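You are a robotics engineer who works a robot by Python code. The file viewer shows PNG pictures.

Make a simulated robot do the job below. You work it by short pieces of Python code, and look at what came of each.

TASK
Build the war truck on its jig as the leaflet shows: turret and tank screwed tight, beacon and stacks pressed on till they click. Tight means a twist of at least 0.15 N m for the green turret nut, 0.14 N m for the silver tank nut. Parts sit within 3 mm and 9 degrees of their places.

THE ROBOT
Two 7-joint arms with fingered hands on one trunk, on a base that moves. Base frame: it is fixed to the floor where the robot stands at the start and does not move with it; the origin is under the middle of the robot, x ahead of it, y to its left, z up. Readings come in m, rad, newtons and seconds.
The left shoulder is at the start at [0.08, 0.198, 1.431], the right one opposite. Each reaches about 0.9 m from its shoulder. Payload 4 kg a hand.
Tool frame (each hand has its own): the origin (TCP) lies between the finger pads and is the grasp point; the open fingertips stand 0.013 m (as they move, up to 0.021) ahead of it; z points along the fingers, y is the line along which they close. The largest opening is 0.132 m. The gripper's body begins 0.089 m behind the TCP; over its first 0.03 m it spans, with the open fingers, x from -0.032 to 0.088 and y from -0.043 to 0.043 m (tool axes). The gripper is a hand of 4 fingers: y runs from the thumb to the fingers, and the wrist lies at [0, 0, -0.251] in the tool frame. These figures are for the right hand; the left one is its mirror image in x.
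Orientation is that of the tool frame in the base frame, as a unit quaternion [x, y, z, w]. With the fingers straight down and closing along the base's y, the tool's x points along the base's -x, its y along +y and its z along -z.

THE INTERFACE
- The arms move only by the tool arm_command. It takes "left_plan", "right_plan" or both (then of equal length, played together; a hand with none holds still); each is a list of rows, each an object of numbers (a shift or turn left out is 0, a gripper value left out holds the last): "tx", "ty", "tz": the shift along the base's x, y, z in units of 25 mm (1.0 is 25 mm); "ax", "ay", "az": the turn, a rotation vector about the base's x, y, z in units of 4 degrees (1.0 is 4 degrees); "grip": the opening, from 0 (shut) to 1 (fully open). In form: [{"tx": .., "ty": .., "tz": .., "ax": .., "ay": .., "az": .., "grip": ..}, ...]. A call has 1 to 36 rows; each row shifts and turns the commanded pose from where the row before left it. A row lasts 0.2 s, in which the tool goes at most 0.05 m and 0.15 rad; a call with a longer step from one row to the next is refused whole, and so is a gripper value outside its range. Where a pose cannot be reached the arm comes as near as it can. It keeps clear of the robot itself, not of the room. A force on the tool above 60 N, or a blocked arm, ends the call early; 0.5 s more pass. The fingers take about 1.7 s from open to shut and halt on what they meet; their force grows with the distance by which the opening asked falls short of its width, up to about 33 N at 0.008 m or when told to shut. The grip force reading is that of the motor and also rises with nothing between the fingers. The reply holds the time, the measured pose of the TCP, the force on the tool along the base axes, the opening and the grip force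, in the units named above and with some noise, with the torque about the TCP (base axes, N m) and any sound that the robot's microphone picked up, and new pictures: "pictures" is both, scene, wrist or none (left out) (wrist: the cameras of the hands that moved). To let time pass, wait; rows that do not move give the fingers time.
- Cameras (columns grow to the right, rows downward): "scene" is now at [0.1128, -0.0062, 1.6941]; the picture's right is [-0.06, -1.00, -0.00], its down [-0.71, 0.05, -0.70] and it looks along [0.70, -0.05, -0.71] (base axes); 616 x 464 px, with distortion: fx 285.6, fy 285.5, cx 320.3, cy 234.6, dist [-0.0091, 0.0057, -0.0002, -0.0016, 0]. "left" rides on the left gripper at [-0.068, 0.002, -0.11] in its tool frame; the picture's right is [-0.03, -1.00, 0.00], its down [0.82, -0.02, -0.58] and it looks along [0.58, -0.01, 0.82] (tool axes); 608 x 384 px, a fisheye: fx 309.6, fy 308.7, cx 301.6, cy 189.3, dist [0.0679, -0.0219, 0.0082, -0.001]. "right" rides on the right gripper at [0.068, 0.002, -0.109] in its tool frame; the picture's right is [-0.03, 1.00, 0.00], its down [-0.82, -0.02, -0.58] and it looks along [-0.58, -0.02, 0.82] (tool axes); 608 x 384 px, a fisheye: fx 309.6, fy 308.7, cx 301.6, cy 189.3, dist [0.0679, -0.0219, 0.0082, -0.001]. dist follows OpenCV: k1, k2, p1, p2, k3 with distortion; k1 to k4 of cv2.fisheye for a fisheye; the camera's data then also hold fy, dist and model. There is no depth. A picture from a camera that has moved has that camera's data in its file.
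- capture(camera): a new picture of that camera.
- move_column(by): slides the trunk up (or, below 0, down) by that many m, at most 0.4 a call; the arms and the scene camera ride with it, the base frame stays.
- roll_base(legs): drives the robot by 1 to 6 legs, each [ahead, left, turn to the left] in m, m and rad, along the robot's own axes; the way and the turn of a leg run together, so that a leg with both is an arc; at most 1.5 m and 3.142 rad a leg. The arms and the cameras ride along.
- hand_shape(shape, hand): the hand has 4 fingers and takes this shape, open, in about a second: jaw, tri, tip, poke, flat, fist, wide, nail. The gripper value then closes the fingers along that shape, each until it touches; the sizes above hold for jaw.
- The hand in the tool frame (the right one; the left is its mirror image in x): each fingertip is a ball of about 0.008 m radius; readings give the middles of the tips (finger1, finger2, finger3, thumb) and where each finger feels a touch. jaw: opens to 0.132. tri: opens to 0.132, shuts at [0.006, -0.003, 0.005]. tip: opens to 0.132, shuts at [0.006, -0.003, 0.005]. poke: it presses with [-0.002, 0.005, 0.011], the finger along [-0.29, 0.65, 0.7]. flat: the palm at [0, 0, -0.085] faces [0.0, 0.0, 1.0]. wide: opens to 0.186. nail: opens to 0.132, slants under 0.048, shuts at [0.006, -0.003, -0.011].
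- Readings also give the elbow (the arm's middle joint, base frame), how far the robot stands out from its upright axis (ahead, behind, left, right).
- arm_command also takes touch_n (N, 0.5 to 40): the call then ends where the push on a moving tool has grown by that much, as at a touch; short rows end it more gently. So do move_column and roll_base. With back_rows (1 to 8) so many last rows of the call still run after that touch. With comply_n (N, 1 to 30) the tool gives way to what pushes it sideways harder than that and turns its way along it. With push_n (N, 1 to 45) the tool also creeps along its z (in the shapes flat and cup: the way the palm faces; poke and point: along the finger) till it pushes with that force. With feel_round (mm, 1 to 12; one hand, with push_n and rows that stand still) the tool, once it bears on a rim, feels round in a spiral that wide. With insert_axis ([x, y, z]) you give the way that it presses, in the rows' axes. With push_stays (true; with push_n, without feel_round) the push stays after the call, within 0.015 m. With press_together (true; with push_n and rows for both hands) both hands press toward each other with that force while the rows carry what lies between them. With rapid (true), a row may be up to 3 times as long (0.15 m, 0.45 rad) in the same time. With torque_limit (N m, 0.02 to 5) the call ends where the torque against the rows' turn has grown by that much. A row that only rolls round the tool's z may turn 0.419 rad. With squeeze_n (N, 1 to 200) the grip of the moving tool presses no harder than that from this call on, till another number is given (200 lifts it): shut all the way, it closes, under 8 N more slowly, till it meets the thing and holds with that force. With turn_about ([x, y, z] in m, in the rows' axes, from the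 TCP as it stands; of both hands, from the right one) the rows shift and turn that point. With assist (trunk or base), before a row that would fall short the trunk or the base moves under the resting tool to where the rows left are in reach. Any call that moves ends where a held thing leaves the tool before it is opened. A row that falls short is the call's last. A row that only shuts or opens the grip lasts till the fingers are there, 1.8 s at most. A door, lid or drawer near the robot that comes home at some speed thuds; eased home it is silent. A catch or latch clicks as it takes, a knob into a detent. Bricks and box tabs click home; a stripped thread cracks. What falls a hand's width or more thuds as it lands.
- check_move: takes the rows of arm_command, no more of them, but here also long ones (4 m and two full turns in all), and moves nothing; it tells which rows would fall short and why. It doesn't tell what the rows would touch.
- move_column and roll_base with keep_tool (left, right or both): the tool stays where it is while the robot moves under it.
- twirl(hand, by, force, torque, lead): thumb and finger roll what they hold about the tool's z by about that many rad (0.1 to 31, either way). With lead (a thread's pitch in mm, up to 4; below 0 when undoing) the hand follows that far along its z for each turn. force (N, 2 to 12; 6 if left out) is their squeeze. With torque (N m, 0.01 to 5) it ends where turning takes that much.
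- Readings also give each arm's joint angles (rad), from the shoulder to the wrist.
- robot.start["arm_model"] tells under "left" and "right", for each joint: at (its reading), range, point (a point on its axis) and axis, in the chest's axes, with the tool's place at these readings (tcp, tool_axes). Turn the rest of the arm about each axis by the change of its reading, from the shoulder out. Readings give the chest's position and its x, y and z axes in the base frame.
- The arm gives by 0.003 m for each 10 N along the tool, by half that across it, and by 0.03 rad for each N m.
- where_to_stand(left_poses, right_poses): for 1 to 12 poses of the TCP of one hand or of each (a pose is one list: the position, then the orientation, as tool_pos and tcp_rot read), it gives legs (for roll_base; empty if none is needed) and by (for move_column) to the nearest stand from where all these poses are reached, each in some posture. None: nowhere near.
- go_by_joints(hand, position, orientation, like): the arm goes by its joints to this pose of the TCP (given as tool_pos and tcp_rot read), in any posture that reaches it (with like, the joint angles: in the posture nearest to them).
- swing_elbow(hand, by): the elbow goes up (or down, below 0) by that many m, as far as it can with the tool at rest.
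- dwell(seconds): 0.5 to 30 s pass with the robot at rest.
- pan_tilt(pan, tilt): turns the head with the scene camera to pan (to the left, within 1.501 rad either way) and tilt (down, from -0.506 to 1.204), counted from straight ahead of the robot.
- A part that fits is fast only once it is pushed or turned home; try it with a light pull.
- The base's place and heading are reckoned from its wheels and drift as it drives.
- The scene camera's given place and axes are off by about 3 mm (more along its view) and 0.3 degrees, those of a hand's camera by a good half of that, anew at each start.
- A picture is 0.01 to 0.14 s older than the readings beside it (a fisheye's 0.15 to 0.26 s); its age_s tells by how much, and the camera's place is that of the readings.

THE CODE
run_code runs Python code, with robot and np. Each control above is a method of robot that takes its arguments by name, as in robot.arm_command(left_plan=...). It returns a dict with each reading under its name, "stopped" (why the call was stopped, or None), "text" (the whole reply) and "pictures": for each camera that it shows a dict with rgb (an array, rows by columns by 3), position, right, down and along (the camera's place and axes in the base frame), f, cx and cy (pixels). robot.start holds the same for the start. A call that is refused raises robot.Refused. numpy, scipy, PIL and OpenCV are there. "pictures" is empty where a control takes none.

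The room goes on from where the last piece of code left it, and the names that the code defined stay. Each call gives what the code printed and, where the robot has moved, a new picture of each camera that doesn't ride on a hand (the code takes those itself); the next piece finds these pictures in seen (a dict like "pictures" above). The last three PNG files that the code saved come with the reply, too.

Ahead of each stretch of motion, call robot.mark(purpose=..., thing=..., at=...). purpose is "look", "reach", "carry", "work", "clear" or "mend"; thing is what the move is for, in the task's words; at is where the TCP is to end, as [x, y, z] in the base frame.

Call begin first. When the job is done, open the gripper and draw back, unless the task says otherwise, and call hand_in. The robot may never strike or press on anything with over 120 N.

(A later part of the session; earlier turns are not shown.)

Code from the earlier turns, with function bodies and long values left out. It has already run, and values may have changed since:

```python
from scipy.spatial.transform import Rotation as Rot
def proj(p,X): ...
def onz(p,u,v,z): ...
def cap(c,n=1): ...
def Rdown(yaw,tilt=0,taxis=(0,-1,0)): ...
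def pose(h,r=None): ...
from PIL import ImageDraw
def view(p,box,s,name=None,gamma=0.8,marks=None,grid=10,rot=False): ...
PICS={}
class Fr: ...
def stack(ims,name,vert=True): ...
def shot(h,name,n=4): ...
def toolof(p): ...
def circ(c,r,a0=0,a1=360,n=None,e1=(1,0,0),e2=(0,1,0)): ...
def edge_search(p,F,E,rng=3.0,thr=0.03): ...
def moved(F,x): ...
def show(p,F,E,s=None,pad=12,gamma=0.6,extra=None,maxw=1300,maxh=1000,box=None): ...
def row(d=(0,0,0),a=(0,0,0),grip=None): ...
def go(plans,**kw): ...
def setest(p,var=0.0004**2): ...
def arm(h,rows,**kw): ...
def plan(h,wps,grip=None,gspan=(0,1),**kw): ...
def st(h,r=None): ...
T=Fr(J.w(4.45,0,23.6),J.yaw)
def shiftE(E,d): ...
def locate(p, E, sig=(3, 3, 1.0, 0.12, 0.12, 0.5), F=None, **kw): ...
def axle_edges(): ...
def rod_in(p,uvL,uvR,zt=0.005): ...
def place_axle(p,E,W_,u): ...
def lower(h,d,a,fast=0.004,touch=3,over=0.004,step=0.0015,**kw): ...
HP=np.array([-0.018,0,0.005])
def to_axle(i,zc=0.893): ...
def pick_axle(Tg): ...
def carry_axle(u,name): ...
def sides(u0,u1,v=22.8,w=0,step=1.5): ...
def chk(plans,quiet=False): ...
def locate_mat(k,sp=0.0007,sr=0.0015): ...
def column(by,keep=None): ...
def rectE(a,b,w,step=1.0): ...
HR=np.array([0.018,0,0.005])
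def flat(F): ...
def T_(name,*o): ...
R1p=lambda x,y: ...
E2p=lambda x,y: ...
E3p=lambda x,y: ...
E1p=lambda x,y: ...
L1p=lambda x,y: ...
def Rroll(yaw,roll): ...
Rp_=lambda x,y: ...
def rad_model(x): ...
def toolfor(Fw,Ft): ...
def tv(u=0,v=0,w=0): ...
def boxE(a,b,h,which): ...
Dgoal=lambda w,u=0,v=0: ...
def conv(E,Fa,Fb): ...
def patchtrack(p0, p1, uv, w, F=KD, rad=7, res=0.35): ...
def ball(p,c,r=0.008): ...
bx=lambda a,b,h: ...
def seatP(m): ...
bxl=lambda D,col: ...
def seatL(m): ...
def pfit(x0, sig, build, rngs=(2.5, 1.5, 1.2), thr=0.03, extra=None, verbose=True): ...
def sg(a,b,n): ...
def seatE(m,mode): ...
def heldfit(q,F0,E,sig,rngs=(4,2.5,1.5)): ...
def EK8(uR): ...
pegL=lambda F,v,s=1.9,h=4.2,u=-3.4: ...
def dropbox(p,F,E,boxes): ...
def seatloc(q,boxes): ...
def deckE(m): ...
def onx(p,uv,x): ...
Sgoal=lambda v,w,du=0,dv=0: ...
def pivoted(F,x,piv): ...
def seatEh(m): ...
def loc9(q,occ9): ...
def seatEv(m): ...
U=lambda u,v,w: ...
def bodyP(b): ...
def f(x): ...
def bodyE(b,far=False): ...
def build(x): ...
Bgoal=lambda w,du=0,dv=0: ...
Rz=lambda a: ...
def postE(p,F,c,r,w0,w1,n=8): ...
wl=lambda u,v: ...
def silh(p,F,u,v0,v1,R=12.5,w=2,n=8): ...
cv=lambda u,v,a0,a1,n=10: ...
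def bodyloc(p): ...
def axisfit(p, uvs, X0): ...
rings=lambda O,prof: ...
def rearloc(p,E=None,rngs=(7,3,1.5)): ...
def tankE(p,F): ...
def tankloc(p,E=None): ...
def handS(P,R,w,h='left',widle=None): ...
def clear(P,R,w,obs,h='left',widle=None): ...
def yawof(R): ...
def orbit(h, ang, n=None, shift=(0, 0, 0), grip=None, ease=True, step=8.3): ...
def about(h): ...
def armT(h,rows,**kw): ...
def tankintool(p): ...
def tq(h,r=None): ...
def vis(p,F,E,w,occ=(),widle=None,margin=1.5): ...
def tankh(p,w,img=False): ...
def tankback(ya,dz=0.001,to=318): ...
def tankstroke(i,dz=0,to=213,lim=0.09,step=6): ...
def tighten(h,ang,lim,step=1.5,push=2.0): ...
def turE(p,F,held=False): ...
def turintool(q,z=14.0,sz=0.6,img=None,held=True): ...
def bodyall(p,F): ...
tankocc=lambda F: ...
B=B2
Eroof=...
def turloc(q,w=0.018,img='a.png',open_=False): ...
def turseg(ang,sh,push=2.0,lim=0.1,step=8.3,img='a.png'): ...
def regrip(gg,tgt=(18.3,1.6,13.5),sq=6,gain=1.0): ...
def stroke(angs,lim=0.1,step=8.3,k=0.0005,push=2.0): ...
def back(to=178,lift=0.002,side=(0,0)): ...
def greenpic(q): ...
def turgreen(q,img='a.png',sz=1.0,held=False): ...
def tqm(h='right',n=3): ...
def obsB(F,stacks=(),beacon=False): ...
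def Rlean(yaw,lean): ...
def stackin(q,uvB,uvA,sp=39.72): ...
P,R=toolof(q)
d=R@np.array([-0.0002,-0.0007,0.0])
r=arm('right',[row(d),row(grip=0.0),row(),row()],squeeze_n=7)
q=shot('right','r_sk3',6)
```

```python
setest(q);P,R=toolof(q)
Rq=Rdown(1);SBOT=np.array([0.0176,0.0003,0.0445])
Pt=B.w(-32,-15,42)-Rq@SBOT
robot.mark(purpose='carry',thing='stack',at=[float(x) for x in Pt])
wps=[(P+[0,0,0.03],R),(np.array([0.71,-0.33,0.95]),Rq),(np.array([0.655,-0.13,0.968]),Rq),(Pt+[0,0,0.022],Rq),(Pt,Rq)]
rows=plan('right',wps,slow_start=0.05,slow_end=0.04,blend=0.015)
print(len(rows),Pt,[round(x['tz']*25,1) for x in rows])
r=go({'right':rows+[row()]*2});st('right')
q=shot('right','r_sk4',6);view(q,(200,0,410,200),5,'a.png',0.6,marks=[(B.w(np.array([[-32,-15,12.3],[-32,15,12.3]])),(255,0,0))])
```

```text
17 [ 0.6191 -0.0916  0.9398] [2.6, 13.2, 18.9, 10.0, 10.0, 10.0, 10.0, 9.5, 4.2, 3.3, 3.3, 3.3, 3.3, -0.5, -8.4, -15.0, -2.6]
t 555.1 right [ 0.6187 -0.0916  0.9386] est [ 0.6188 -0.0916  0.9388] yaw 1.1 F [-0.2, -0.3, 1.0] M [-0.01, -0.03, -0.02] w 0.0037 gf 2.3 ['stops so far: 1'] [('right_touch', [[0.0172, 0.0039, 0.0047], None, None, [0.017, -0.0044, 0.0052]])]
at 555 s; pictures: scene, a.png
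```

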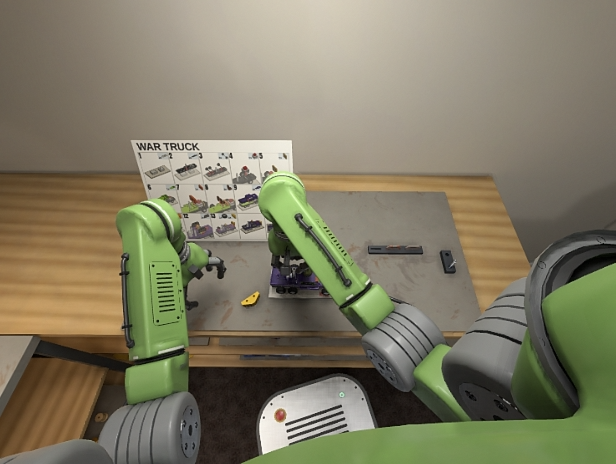

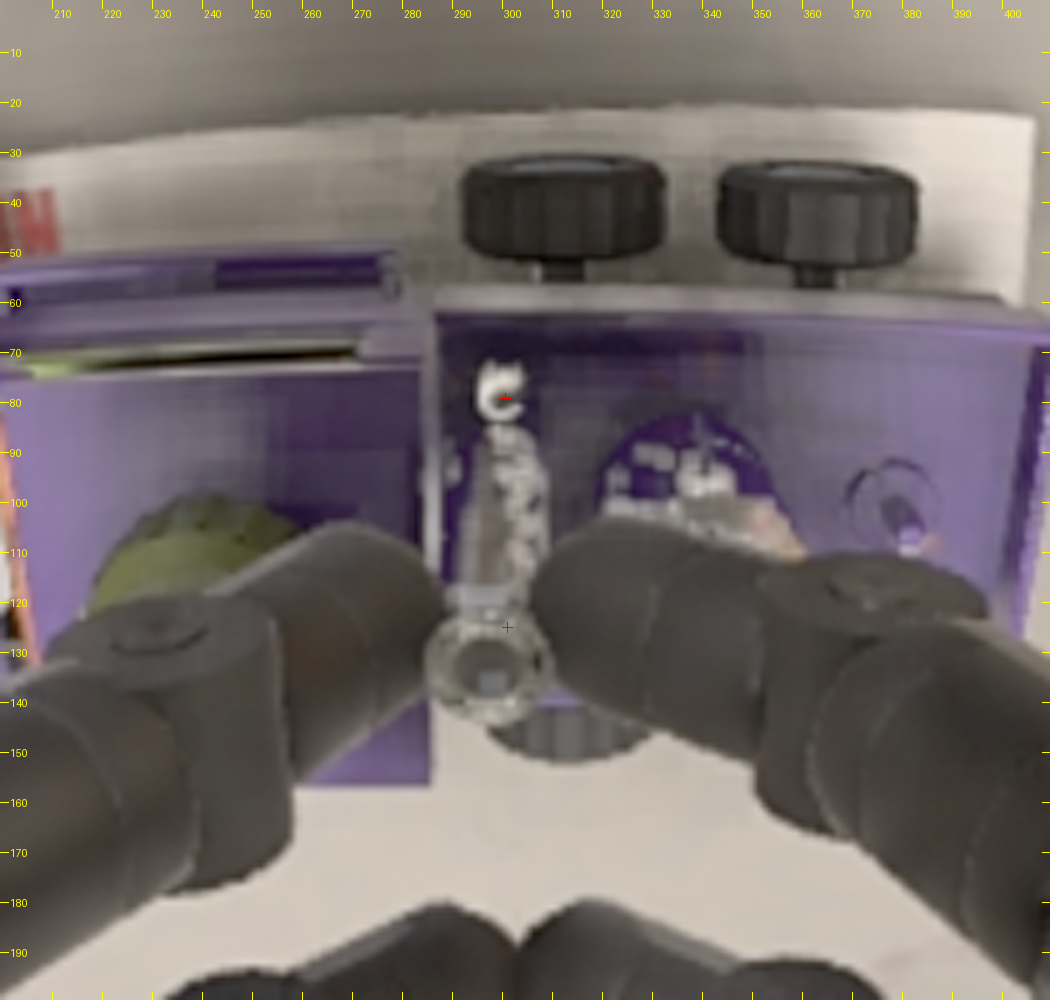

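```python
print(tq('right'))
q=shot('right','r_sk4',16)
def stackE(F,q): return None
P,R=toolof(q)
def tub(top,bot,r=4.85):
    # silhouette lines and rings in base frame from tool-frame ends (mm)
    A=P+R@np.array(top)/1000;Bt=P+R@np.array(bot)/1000;ax=(Bt-A)/np.linalg.norm(Bt-A);e1=R[:,0]-ax*(ax@R[:,0]);e1/=np.linalg.norm(e1);e2=np.cross(ax,e1)
    t=np.radians(np.arange(0,360,15));ring=lambda C,rr:C+rr/1000*(np.cos(t)[:,None]*e1+np.sin(t)[:,None]*e2)
    return np.vstack([ring(A,2.65),ring(A+ax*0.001,r),ring(Bt,r)])
im=view(q,(275,60,325,150),11,None,0.6)
im2=view(q,(275,60,325,150),11,None,0.6)
d=ImageDraw.Draw(im2)
for u,v in proj(q,tub((16.5,0.4,0.3),(17.6,1.2,44.3))):
    x,y=(u-275+.5)*11-.5,(v-60+.5)*11-.5;d.ellipse([x-1.5,y-1.5,x+1.5,y+1.5],fill=(255,0,0))
stack([im,im2],'a.png',vert=False)
occ=tankocc(B)+[(B.w(0,0,44),13)]+[(P+R@np.array([0.0175,0.001,z/1000]),6.5) for z in range(0,48,4)]
E=vis(q,B,bodyall(q,B),0.008,occ,widle=0)
piv=np.array([-32,0,13.])
x=pfit(np.zeros(6),[2,2,1.5,0.5,0.3,1.5],lambda x:[(q,pivoted(B,x,piv),E)],rngs=(4,2.5,1.5));B1=pivoted(B,x,piv)
show(q,B1,E,box=(150,20,450,170),s=4,extra=[(B1.w(circ((-32,-15,12.3),2.35,n=12)[:,:3]),(255,0,0)),(B1.w(circ((-32,-15,4),2.35,n=12)[:,:3]),(255,255,0))]).save('b.png')
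```

```text
(-0.021, array([ 0.01, -0.06, -0.09]))
x [ 1.04 -1.94  1.19 -0.46 -0.52 -0.01] 
sd [0.08 0.26 0.17 0.31 0.13 0.19] ['113/114 med 0.31']
box (150, 20, 450, 170) s 4.0
at 555 s; pictures: a.png, b.png
```

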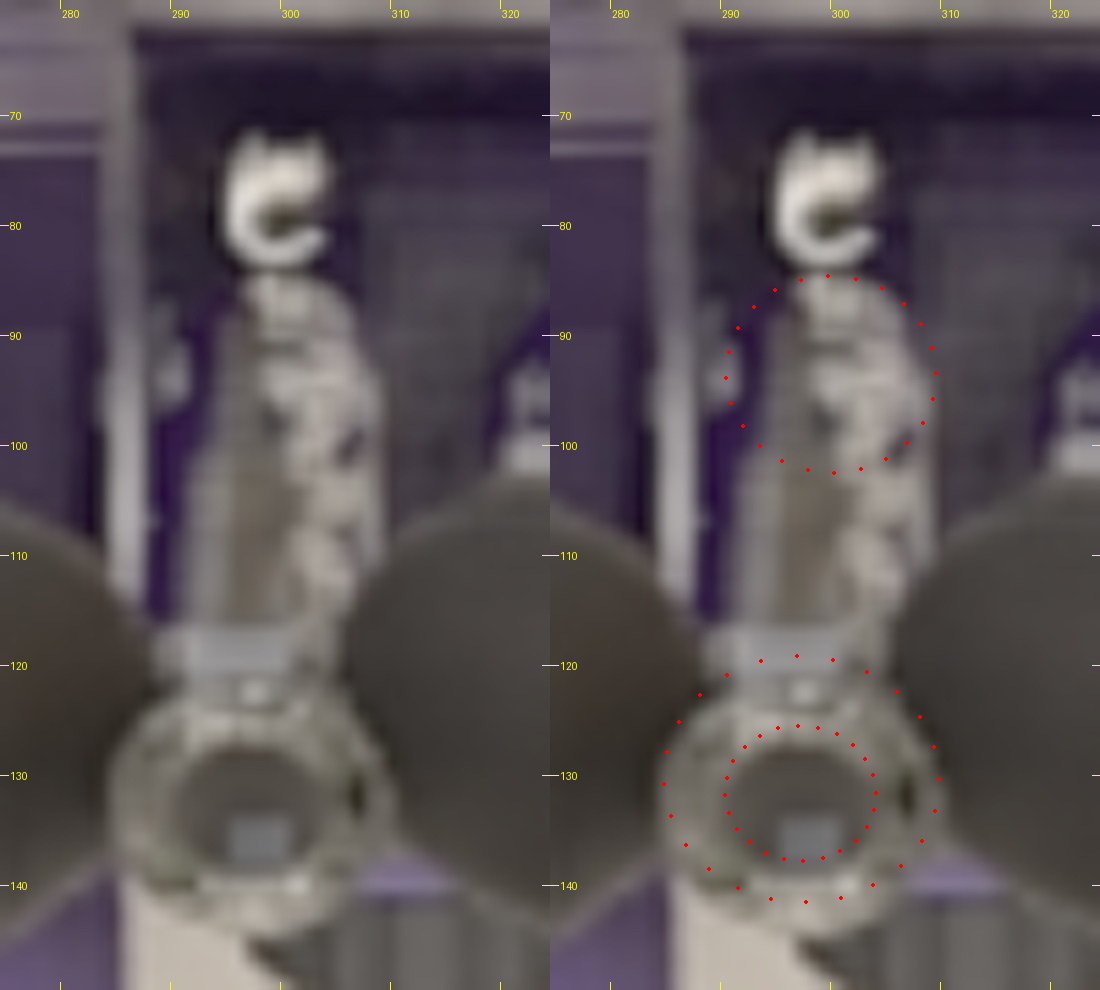

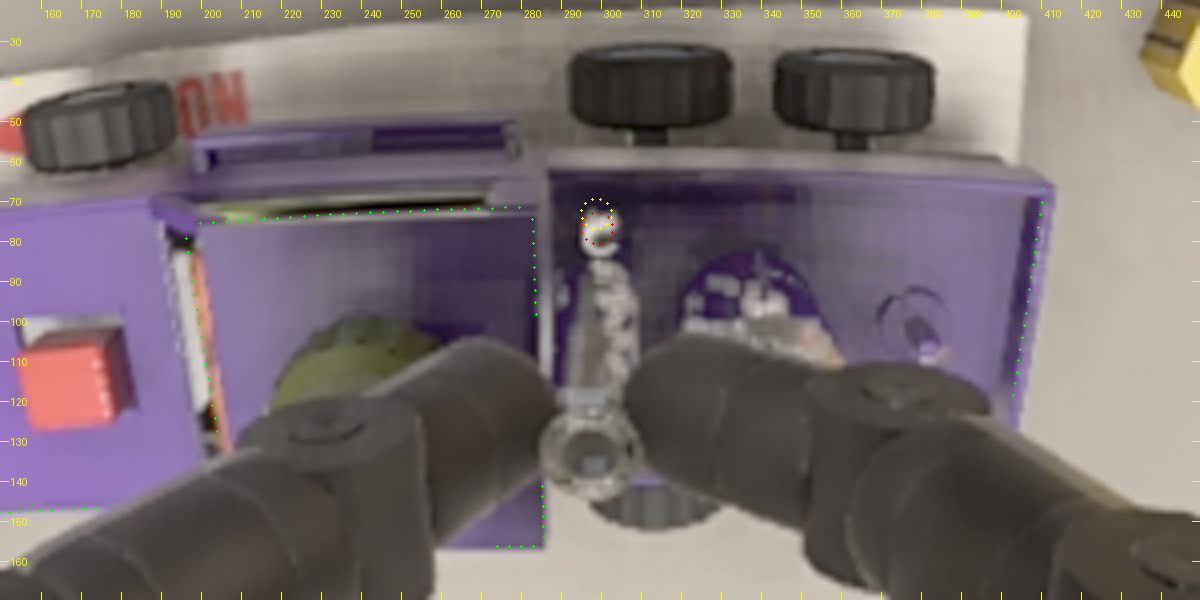

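```python
s=cap('scene',16);l=shot('left','l_sk',12)
pts=tub((16.2,0.4,0.3),(17.6,1.2,44.3))
uv=proj(s,pts);c=uv.mean(0).astype(int);print(c)
im1=view(s,(c[0]-20,c[1]-22,c[0]+20,c[1]+22),16,None,0.6,marks=[(pts[[0,48,54,60,66]],(255,0,0))])
uv=proj(l,pts);c=uv.mean(0).astype(int);print(c)
im2=view(l,(c[0]-45,c[1]-45,c[0]+45,c[1]+45),8,None,0.5,marks=[(pts[[0,48,54,60,66]],(255,0,0))])
stack([im1,im2],'a.png',vert=False)
q3=PICS['r_sk3'];P3,R3=toolof(q3)
for z in(0.8277,0.829):print(R3.T@(onz(q3,299.7,98.5,z)-P3)*1000)
print(stackin(q3,(296.9,130.3),(295.2,22.2)))
```

```text
[294 272]
[466 334]
[17.4951  1.0465 36.942 ]
[17.937   1.0705 35.6404]
(0.8658338141293994, array([17.794 ,  0.3019, -1.1928]))
at 555 s; pictures: a.png
```

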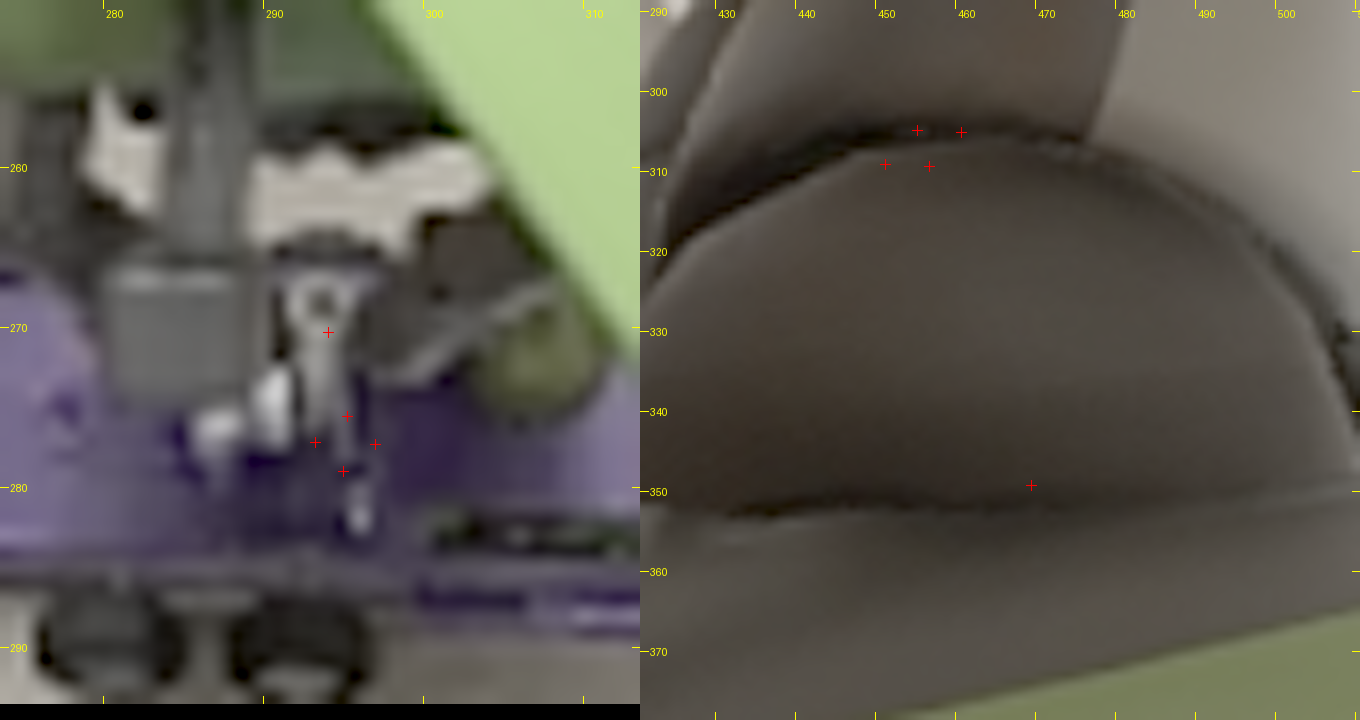

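```python
q=PICS['r_sk4'];P,R=toolof(q)
im=view(q,(270,45,345,100),14,None,0.55,marks=[(B1.w(sg((-26,-25.87,13.05),(-60,-25.87,13.05),6)[:,:3]),(255,0,0)),(B1.w(sg((-26,-24,13.05),(-60,-24,13.05),6)[:,:3]),(0,255,0)),(B1.w(sg((-26,-25.87,0),(-60,-25.87,0),6)[:,:3]),(0,255,255))]);im.save('a.png')
for k in('r_t1','r_t9'):
    pass
print(Eroof.shape)
```

```text
(120, 6)
at 555 s; pictures: a.png
```

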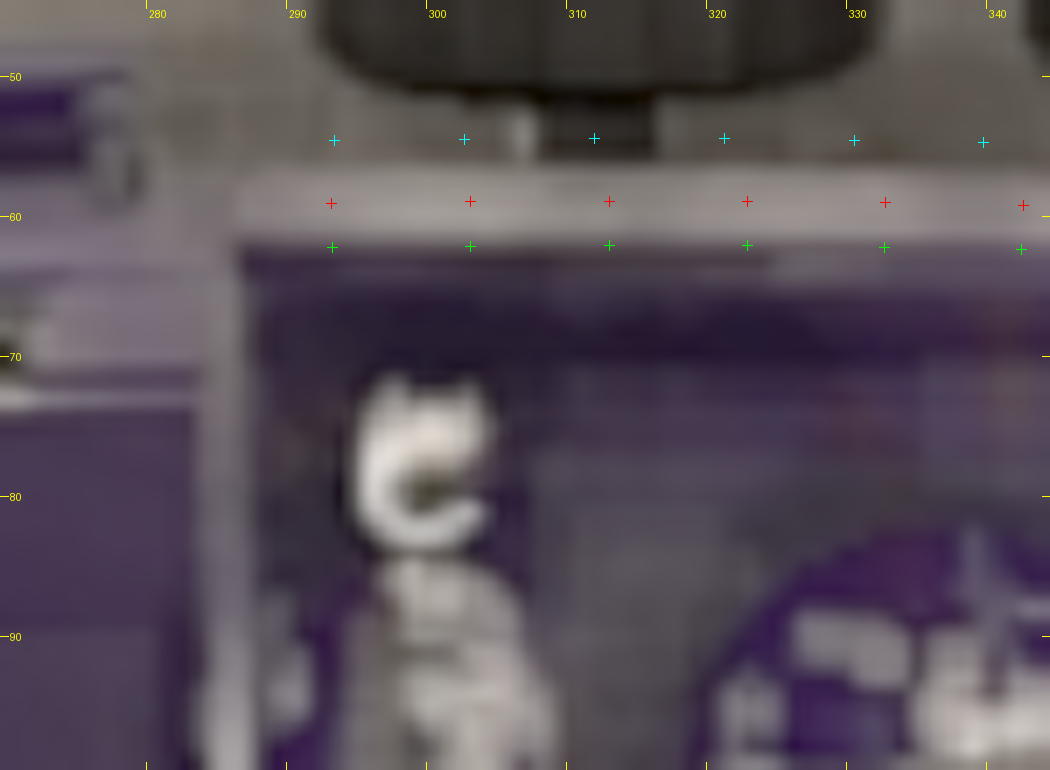

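```python
def bodyE(q,F,occ,w=0.008,widle=0):
    c=F.l(q['position']);E=[bodyall(q,F)]
    for s in(1,-1):
        if s*c[1]>35: E+=[sg((-27,s*25.87,0),(-96,s*25.87,0),30),sg((-27,s*25.87,13.05),(-96,s*25.87,13.05),30),sg((36,s*25.87,19),(76,s*25.87,19),16)]
    return vis(q,F,np.vstack(E),w,occ,widle=widle)
def bodyfit(q,F0,occ,piv=(-32,0,13.),w=0.008,sig=[2,2,1.5,0.4,0.3,1.5],pts=None,rngs=(3,2,1.5),widle=0,verbose=True):
    piv=np.array(piv,float);E=bodyE(q,F0,occ,w,widle)
    ex=(lambda x:np.concatenate([(proj(q,pivoted(F0,x,piv).w(np.array([L],float)))[0]-uv)/0.25 for L,uv in pts])) if pts else None
    x=pfit(np.zeros(6),sig,lambda x:[(q,pivoted(F0,x,piv),E)],rngs=rngs,extra=ex,verbose=verbose);return pivoted(F0,x,piv),E
def occS(q): 
    P,R=toolof(q);return tankocc(B)+[(B.w(0,0,44),13)]+[(P+R@np.array([0.0175,0.001,z/1000]),6.5) for z in range(0,48,4)]
B2,E=bodyfit(q,moved(B1,np.array([-0.4,1,0,0,0,0])),occS(q))
print('peg px',proj(q,B2.w(np.array([[-32,-15,12.3]]))),'peg from px',B2.l(onz(q,299.7,79.6,B2.w(-32,-15,12.3)[2])),B.l(B2.O),B2.yaw-T.yaw,np.degrees(B2.R[2,:2]))
show(q,B2,E,box=(150,20,450,170),s=4,extra=[(B2.w(circ((-32,-15,12.3),2.35,n=12)[:,:3]),(255,0,0))]).save('b.png')
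```

```text
x [ 0.34  0.27 -0.3  -0.05 -0.12 -0.63] 
sd [0.07 0.07 0.19 0.17 0.11 0.06] ['193/193 med 0.30']
peg px [[299.3309  78.6946]] peg from px [-32.2185 -14.4433  12.311 ] [ 1.1215 -1.139   1.2378] -2.9157337954827085 [ 1.2459 -0.6434]
box (150, 20, 450, 170) s 4.0
at 555 s; pictures: b.png
```

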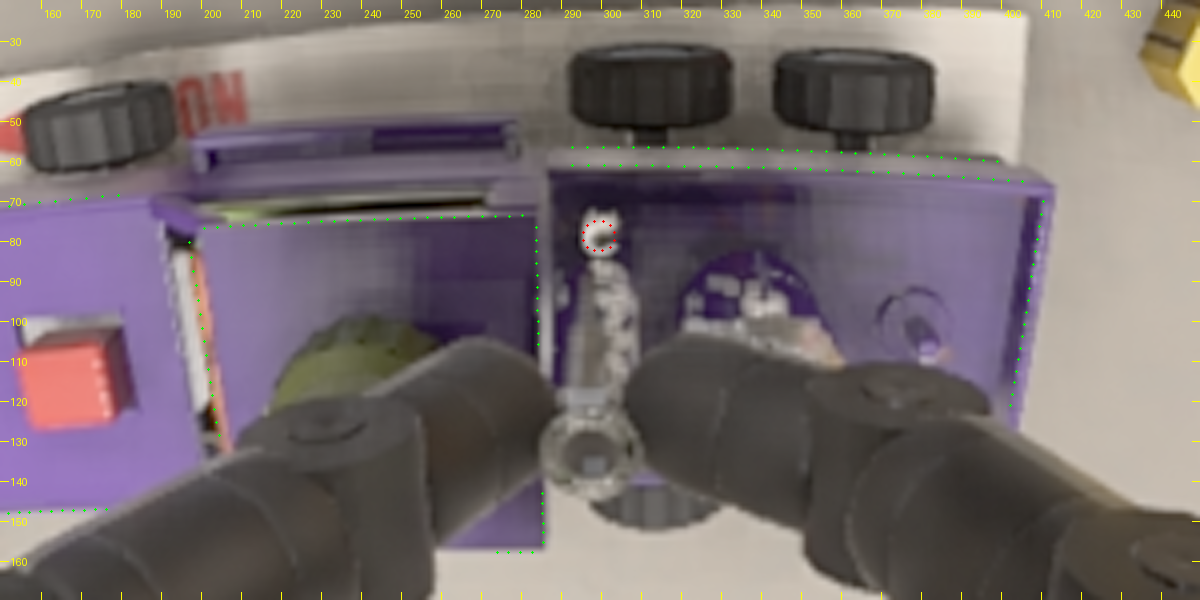

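```python
PEG=np.array([-32.2,-14.45,12.3]);MO=np.array([17.6,1.2,44.3]);TOP=np.array([16.2,0.4,0.3])
def aim(q,F,peg,MO,up,ax=None,kr=0.7):
    P,R=toolof(q);Rn=R
    if ax is not None:
        a=R@(ax/np.linalg.norm(ax));rv=np.cross(a,-F.R[:,2])*kr;Rn=Rot.from_rotvec(rv).as_matrix()@R
    C=R.T@(q['position']-P)*1000;dr=Rn@(MO-C);dr/=-dr[2]
    Pn=F.w(*peg)-dr*up/1000-Rn@MO/1000
    return Pn,Rn,dr
setest(q)
Pn,Rn,dr=aim(q,B2,PEG,MO,6,MO-TOP)
print((Pn-P)*1000,np.degrees(Rot.from_matrix(Rn@R.T).as_rotvec()),dr)
robot.mark(purpose='carry',thing='stack',at=[float(x) for x in Pn])
rows=plan('right',[(Pn+[0,0,0.012],Rn),(Pn,Rn)],v=0.012,slow_end=0.01,blend=0.004)
r=go({'right':rows+[row()]*2});print(tq('right'),r['right_grip_force'],r.get('right_touch'))
q=shot('right','r_sk5',12)
B3,E=bodyfit(q,B2,occS(q),rngs=(5,3,1.5))
P,R=toolof(q);print('mouth in B',B3.l(P+R@MO/1000),'peg in tool',R.T@(B3.w(*PEG)-P)*1000)
show(q,B3,E,box=(150,20,450,170),s=4,extra=[(B3.w(circ(PEG,2.35,n=12)[:,:3]),(255,0,0))]).save('b.png')
def stackview(q,F,peg,TOP,MO,name='a.png',box=(275,60,325,150)):
    global P,R
    P,R=toolof(q);im=view(q,box,11,None,0.6);im2=view(q,box,11,None,0.6);d=ImageDraw.Draw(im2)
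    for X,col in((tub(TOP,MO),(255,0,0)),(F.w(circ(peg,2.35,n=12)[:,:3]),(0,255,0)),(F.w(circ((peg[0],peg[1],4),2.35,n=12)[:,:3]),(255,255,0))):
        for u,v in proj(q,X):
            x,y=(u-box[0]+.5)*11-.5,(v-box[1]+.5)*11-.5;d.ellipse([x-1.5,y-1.5,x+1.5,y+1.5],fill=col)
    stack([im,im2],name,vert=False)
stackview(q,B3,PEG,TOP,MO)
```

```text
[ -2.3504   0.8657 -22.0808] [-1.4827 -0.8257  0.0349] [ 0.3391 -0.0381 -1.    ]
(-0.016, array([-0.01,  0.2 ,  0.28])) 3.3 [[0.0177, 0.0036, 0.0045], None, None, [0.0174, -0.005, 0.0053]]
x [-0.84  0.   -0.4   0.8   0.45  0.34] 
sd [0.06 0.06 0.13 0.16 0.08 0.06] ['189/189 med 0.20']
mouth in B [-31.2693 -16.9047  20.6831] peg in tool [15.2123  2.1473 52.7006]
box (150, 20, 450, 170) s 4.0
at 556 s; pictures: scene, b.png, a.png
```

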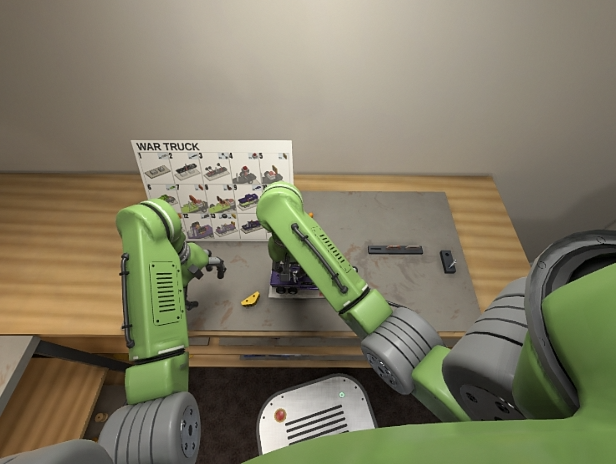

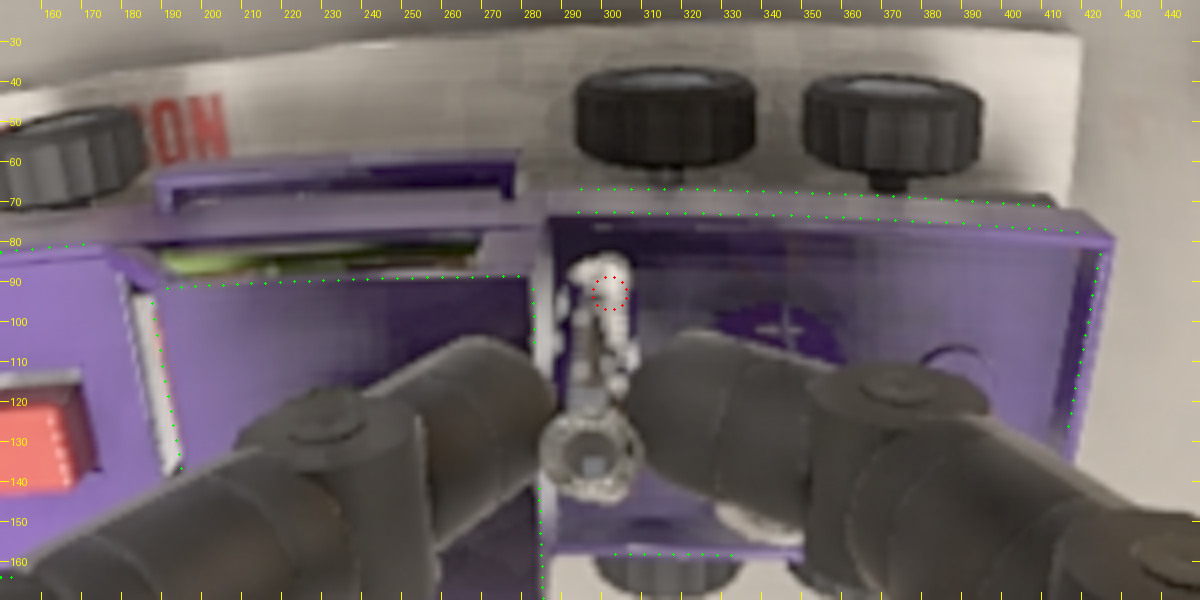

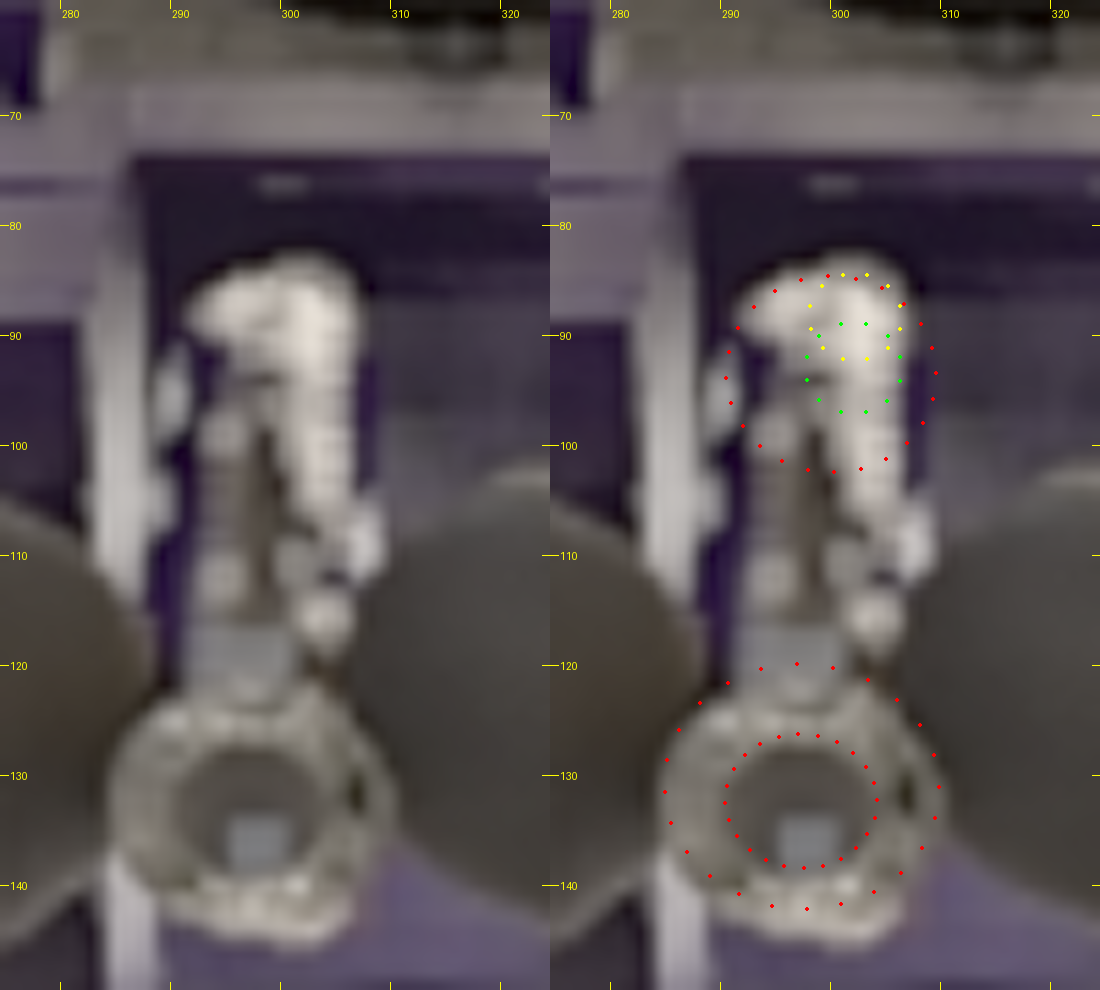

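```python
MO=np.array([17.6,0.75,44.3]);TOP=np.array([16.0,0.4,0.3])
def step_to(q,F,peg,MO,up,n=3,name='r_sk6',**kw):
    P,R=toolof(q);Pn,Rn,dr=aim(q,F,peg,MO,up);d=Pn-P;print('move',(d*1000).round(2))
    r=arm('right',[row(d/n)]*n+[row()]*2,**kw);print(tq('right'),r['right_grip_force'],r['stopped'])
    q=shot('right',name,12);F2,E=bodyfit(q,F,occS(q),rngs=(4,2.5,1.5),verbose=False)
    P,R=toolof(q);m=F2.l(P+R@MO/1000);C=F2.l(q['position']);t=(peg[2]-C[2])/(m[2]-C[2]);hit=C+(m-C)*t
    print('mouth-peg',(m-peg).round(2),'ray miss',(hit-peg).round(2));return q,F2
q,B3=step_to(q,B3,PEG,MO,2.0)
stackview(q,B3,PEG,TOP,MO)
```

```text
move [ 1.8   1.32 -6.4 ]
(-0.035, array([ 0.34, -0.3 , -0.12])) 3.2 None
mouth-peg [ 0.62 -0.41  0.2 ] ray miss [ 0.63 -0.34  0.  ]
at 558 s; pictures: scene, a.png
```

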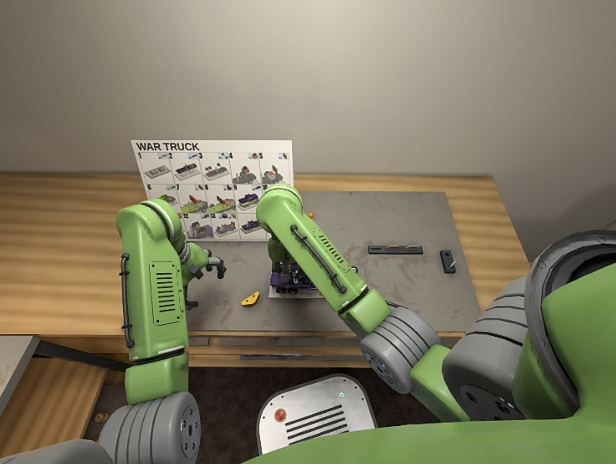

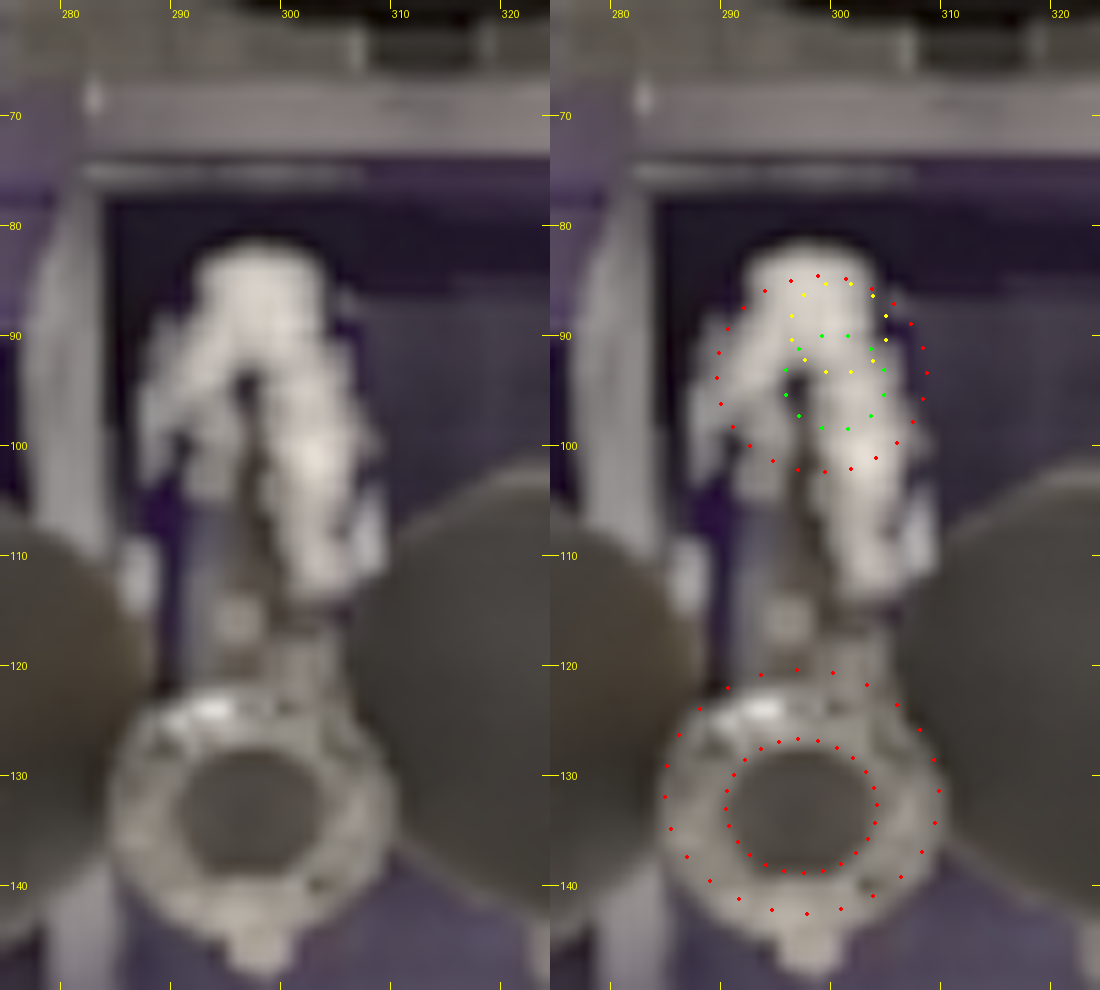

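```python
q=PICS['r_sk6'];F2,E=bodyfit(q,B3,occS(q),rngs=(2,1.5))
show(q,F2,E,box=(170,40,450,175),s=4.5,extra=[(F2.w(circ(PEG,2.35,n=12)[:,:3]),(255,0,0))]).save('b.png')
stack([view(PICS[k],(270,60,330,125),10,None,0.45) for k in('r_sk4','r_sk5','r_sk6')],'a.png',vert=False)
for k in('r_sk4','r_sk5','r_sk6'): print(toolof(PICS[k])[0])
```

```text
x [0.01 0.   0.01 0.04 0.02 0.01] 
sd [0.07 0.05 0.12 0.13 0.09 0.06] ['185/185 med 0.13']
box (170, 40, 450, 175) s 4.5
[ 0.6186 -0.0928  0.9392]
[ 0.6158 -0.0923  0.9189]
[ 0.6185 -0.0916  0.9113]
at 558 s; pictures: b.png, a.png
```

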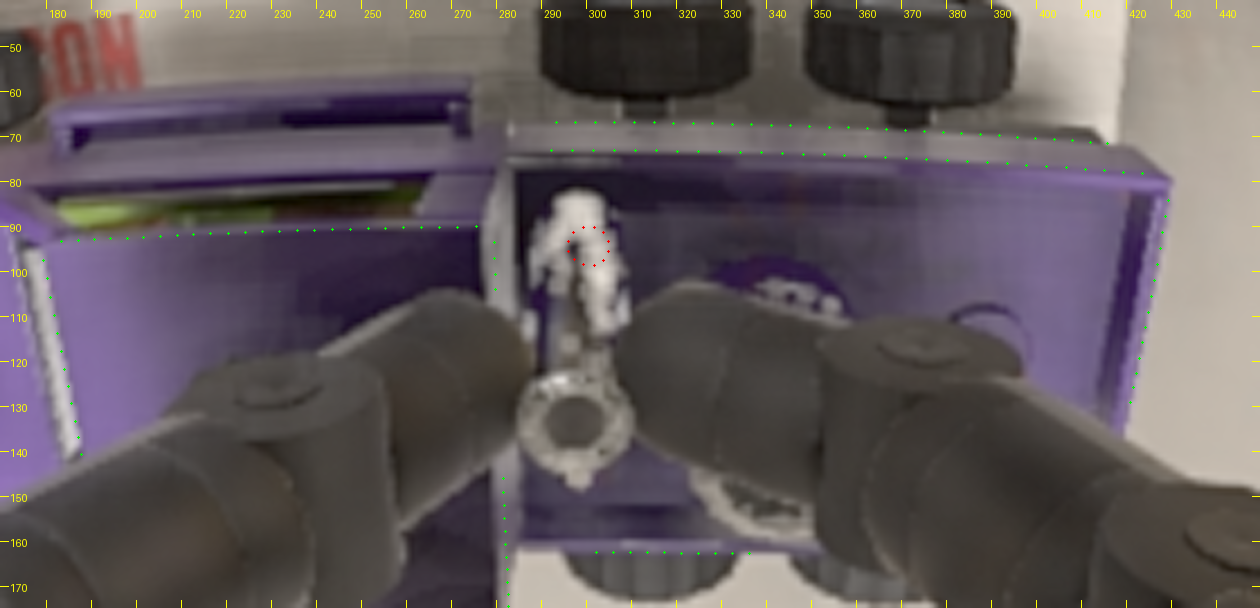

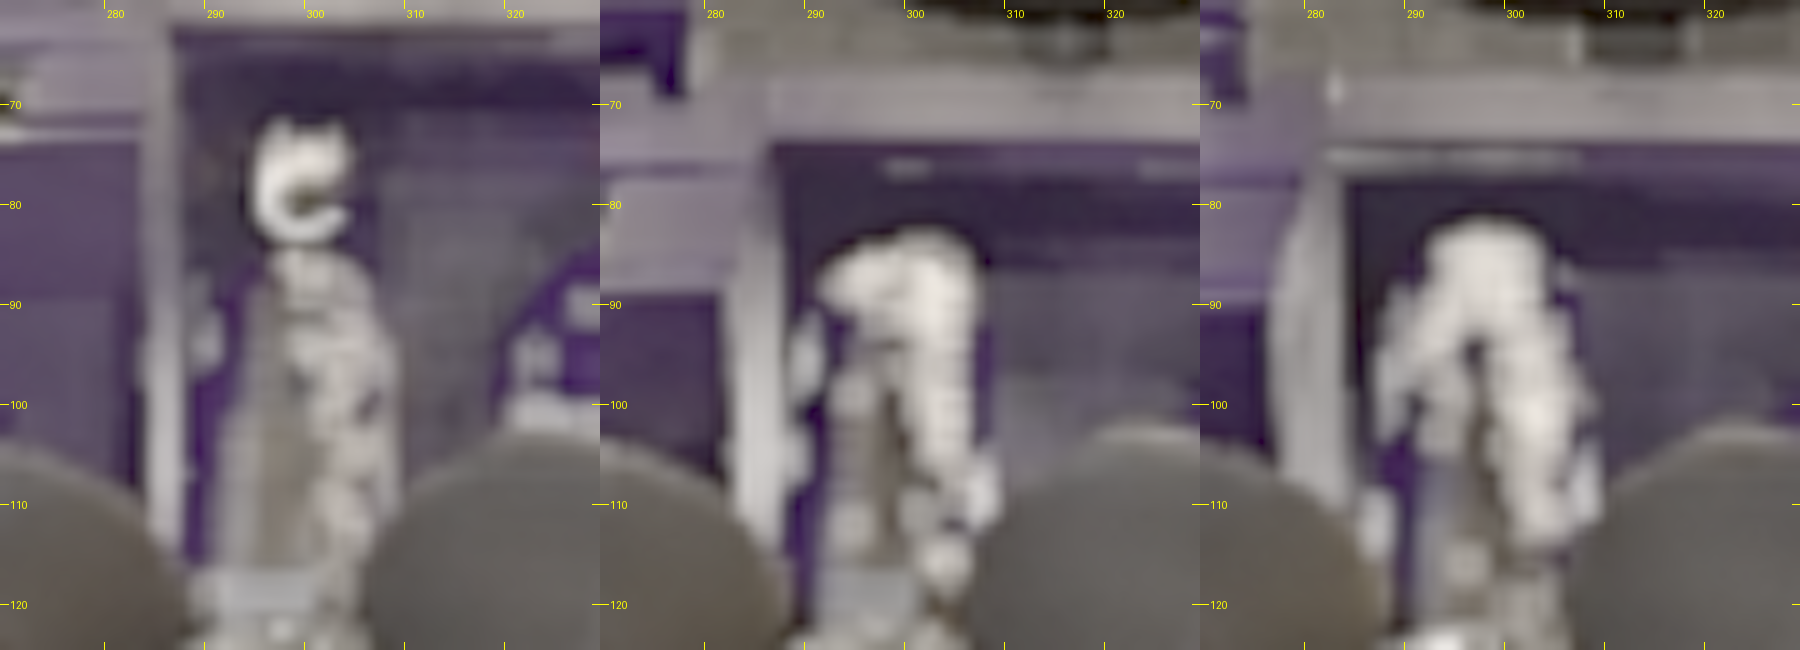

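```python
robot.mark(purpose='work',thing='stack',at=[float(x) for x in toolof(q)[0]-[0,0,0.008]])
z0=pose('right')[0][2]
r=arm('right',[row([-0.0002,0,-0.0008])]*2+[row([0,0,-0.0008])]*4+[row()]*2,touch_n=1.6)
print(r['stopped'],tq('right'),r['right_grip_force'],r.get('right_touch'),pose('right')[0],[l for l in r['text'].split('\n') if 'sound' in l or 'hear' in l or 'click' in l])
q=shot('right','r_sk7',12)
stack([view(PICS[k],(260,55,340,155),9,None,0.45) for k in('r_sk6','r_sk7')],'a.png',vert=False)
print(toolof(q)[0])
```

```text
None (-0.02, array([0.11, 0.01, 0.92])) 2.8 [[0.0165, 0.0041, 0.0043], None, None, [0.0171, -0.006, 0.0044]] [ 0.6187 -0.0891  0.9069] []
[ 0.6182 -0.0902  0.9078]
at 559 s; pictures: scene, a.png
```

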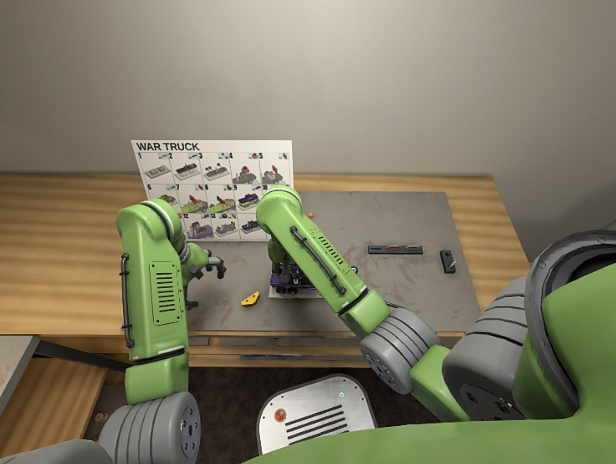

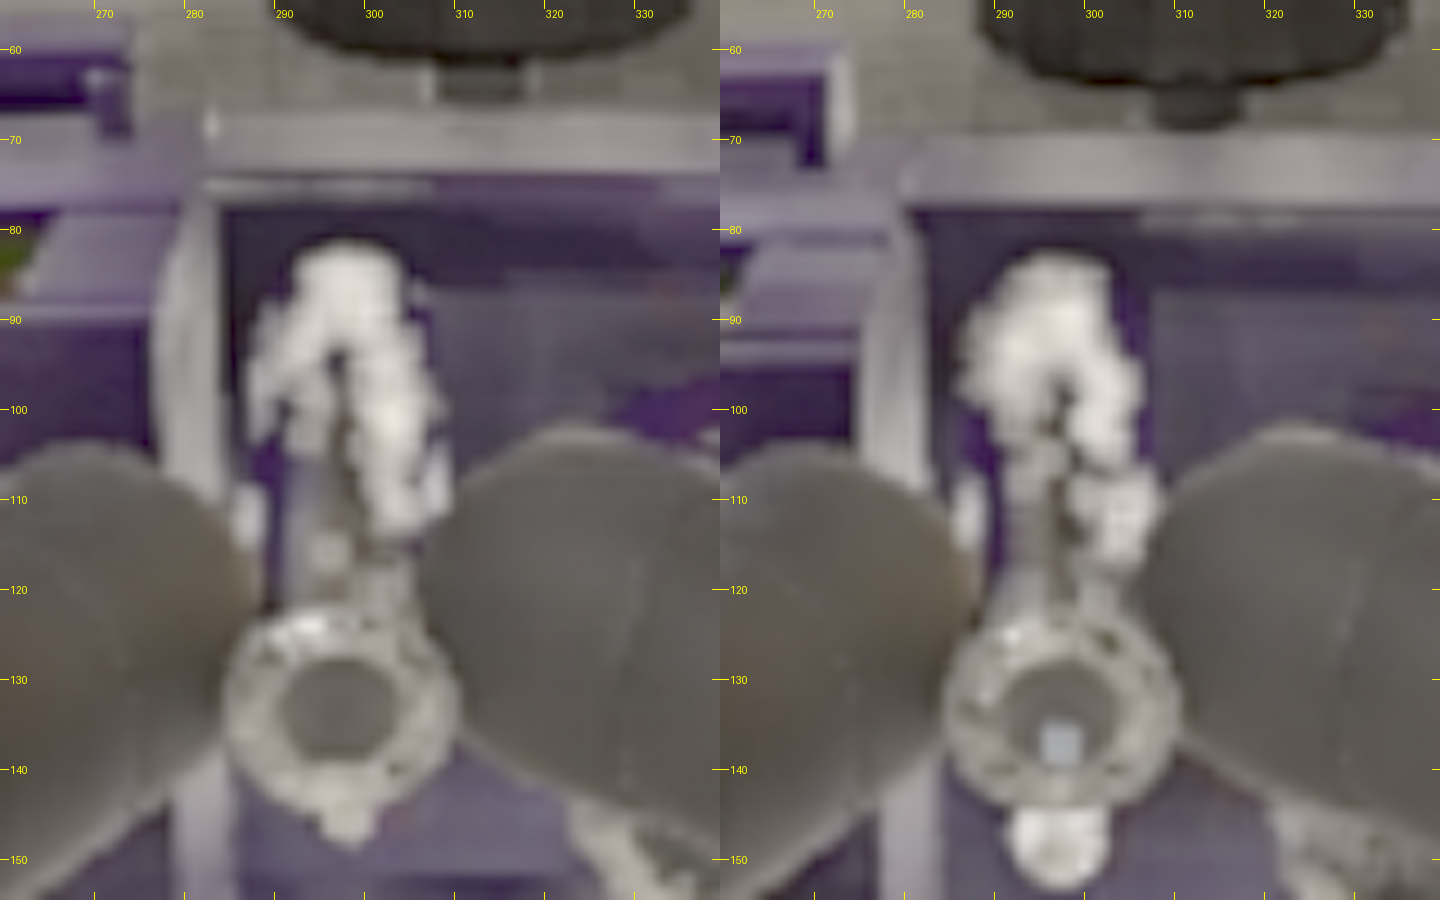

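```python
def bodyfit2(q,F0,occ,pts=None,**kw):
    # coarse start by trying a few shifts, then the fine fit
    best=None
    for du in(-1.5,0,1.5):
        for dv in(-1.2,0,1.2):
            F,E=bodyfit(q,moved(F0,np.array([du,dv,0,0,0,0.])),occ,sig=[2,2,1.5,0.25,0.15,1.0],rngs=(2.5,1.5),verbose=False,pts=pts,**kw)
            uv,n,ok=edge_search(q,F,E,1.5,0.03);e=np.abs(((proj(q,F.w(E[:,:3]))-uv)*n).sum(1));sc=np.mean(np.where(ok,np.minimum(e,1.0),1.0))
            if best is None or sc<best[0]: best=(sc,F,E)
    return best[1],best[2]
q=PICS['r_sk7'];P,R=toolof(q)
B4,E=bodyfit2(q,B2,occS(q),pts=[((-32.2,15.4,12.3),np.array([297.2,148.3]))])
print('mouth',B4.l(P+R@MO/1000),'top',B4.l(P+R@TOP/1000),'thumb',B4.l(P+R@np.array([0.018,-0.0115,0.005])),np.degrees(B4.R[2,:2]))
show(q,B4,E,box=(170,40,450,185),s=4.5,extra=[(B4.w(circ(PEG*[1,1,0]+[0,0,4],4.85,n=16)[:,:3]),(255,0,0)),(B4.w(circ((-32.2,15.4,12.3),2.35,n=12)[:,:3]),(255,0,0))]).save('b.png')
```

```text
mouth [-33.1438 -15.8778  10.4008] top [-33.13   -15.3019  54.4275] thumb [-21.1429 -16.819   49.7684] [ 1.039  -0.5719]
box (170, 40, 450, 185) s 4.5
at 559 s; pictures: b.png
```

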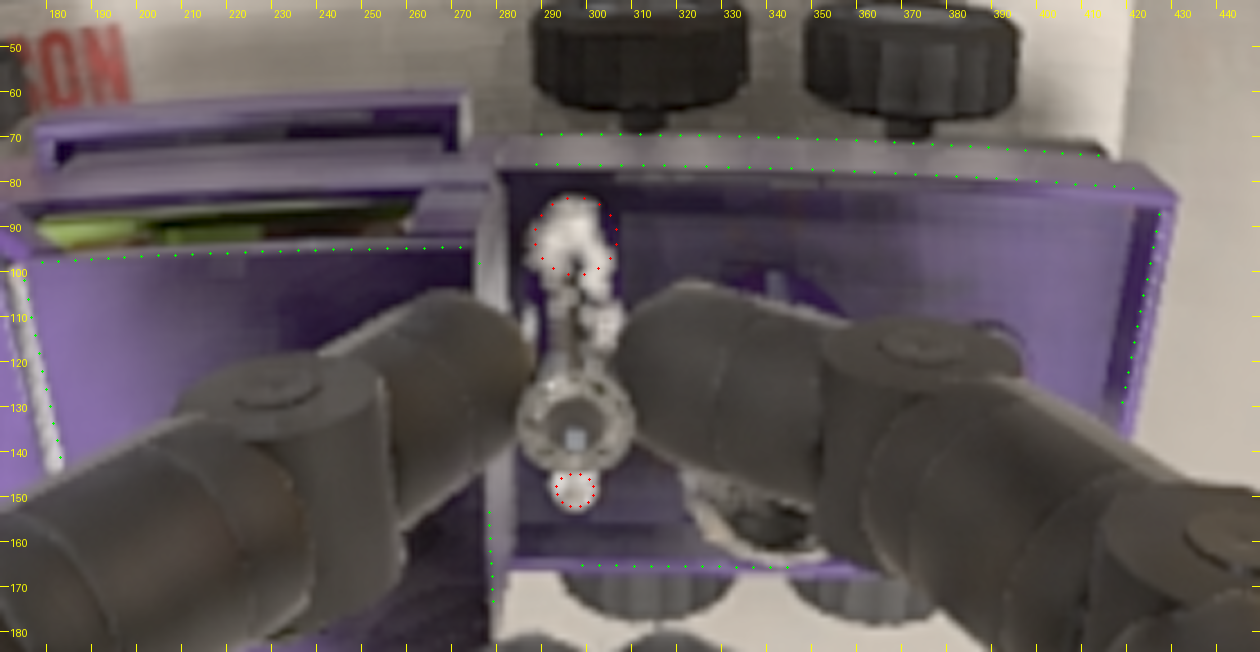

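```python
def snd(r): return [l for l in r['text'].split('\n') if any(k in l.lower() for k in('sound','hear','click','crack','thud','microphone'))]
r=arm('right',[row(grip=0.0),row()],squeeze_n=16)
print(tq('right'),r['right_grip_force'],r.get('right_touch'),snd(r))
r=arm('right',[row([0,0,-0.0006])]*7+[row()]*2,touch_n=8)
print(r['stopped'],tq('right'),r['right_grip_force'],r.get('right_touch'),pose('right')[0],snd(r))
q=shot('right','r_sk8',12)
stack([view(PICS[k],(260,55,340,165),9,None,0.45) for k in('r_sk7','r_sk8')],'a.png',vert=False)
print(toolof(q)[0])
```

```text
(-0.014, array([-0.19, -0.24,  1.14])) 7.5 [[0.0172, 0.0041, 0.0053], None, None, [0.0169, -0.0045, 0.0049]] []
None (0.01, array([-3.79,  0.07,  4.98])) 15.5 [[0.0162, 0.0033, 0.0101], None, None, [0.0177, -0.0052, 0.0037]] [ 0.6176 -0.0895  0.9026] ['heard: snap']
[ 0.6173 -0.0908  0.9037]
at 562 s; pictures: scene, a.png
```

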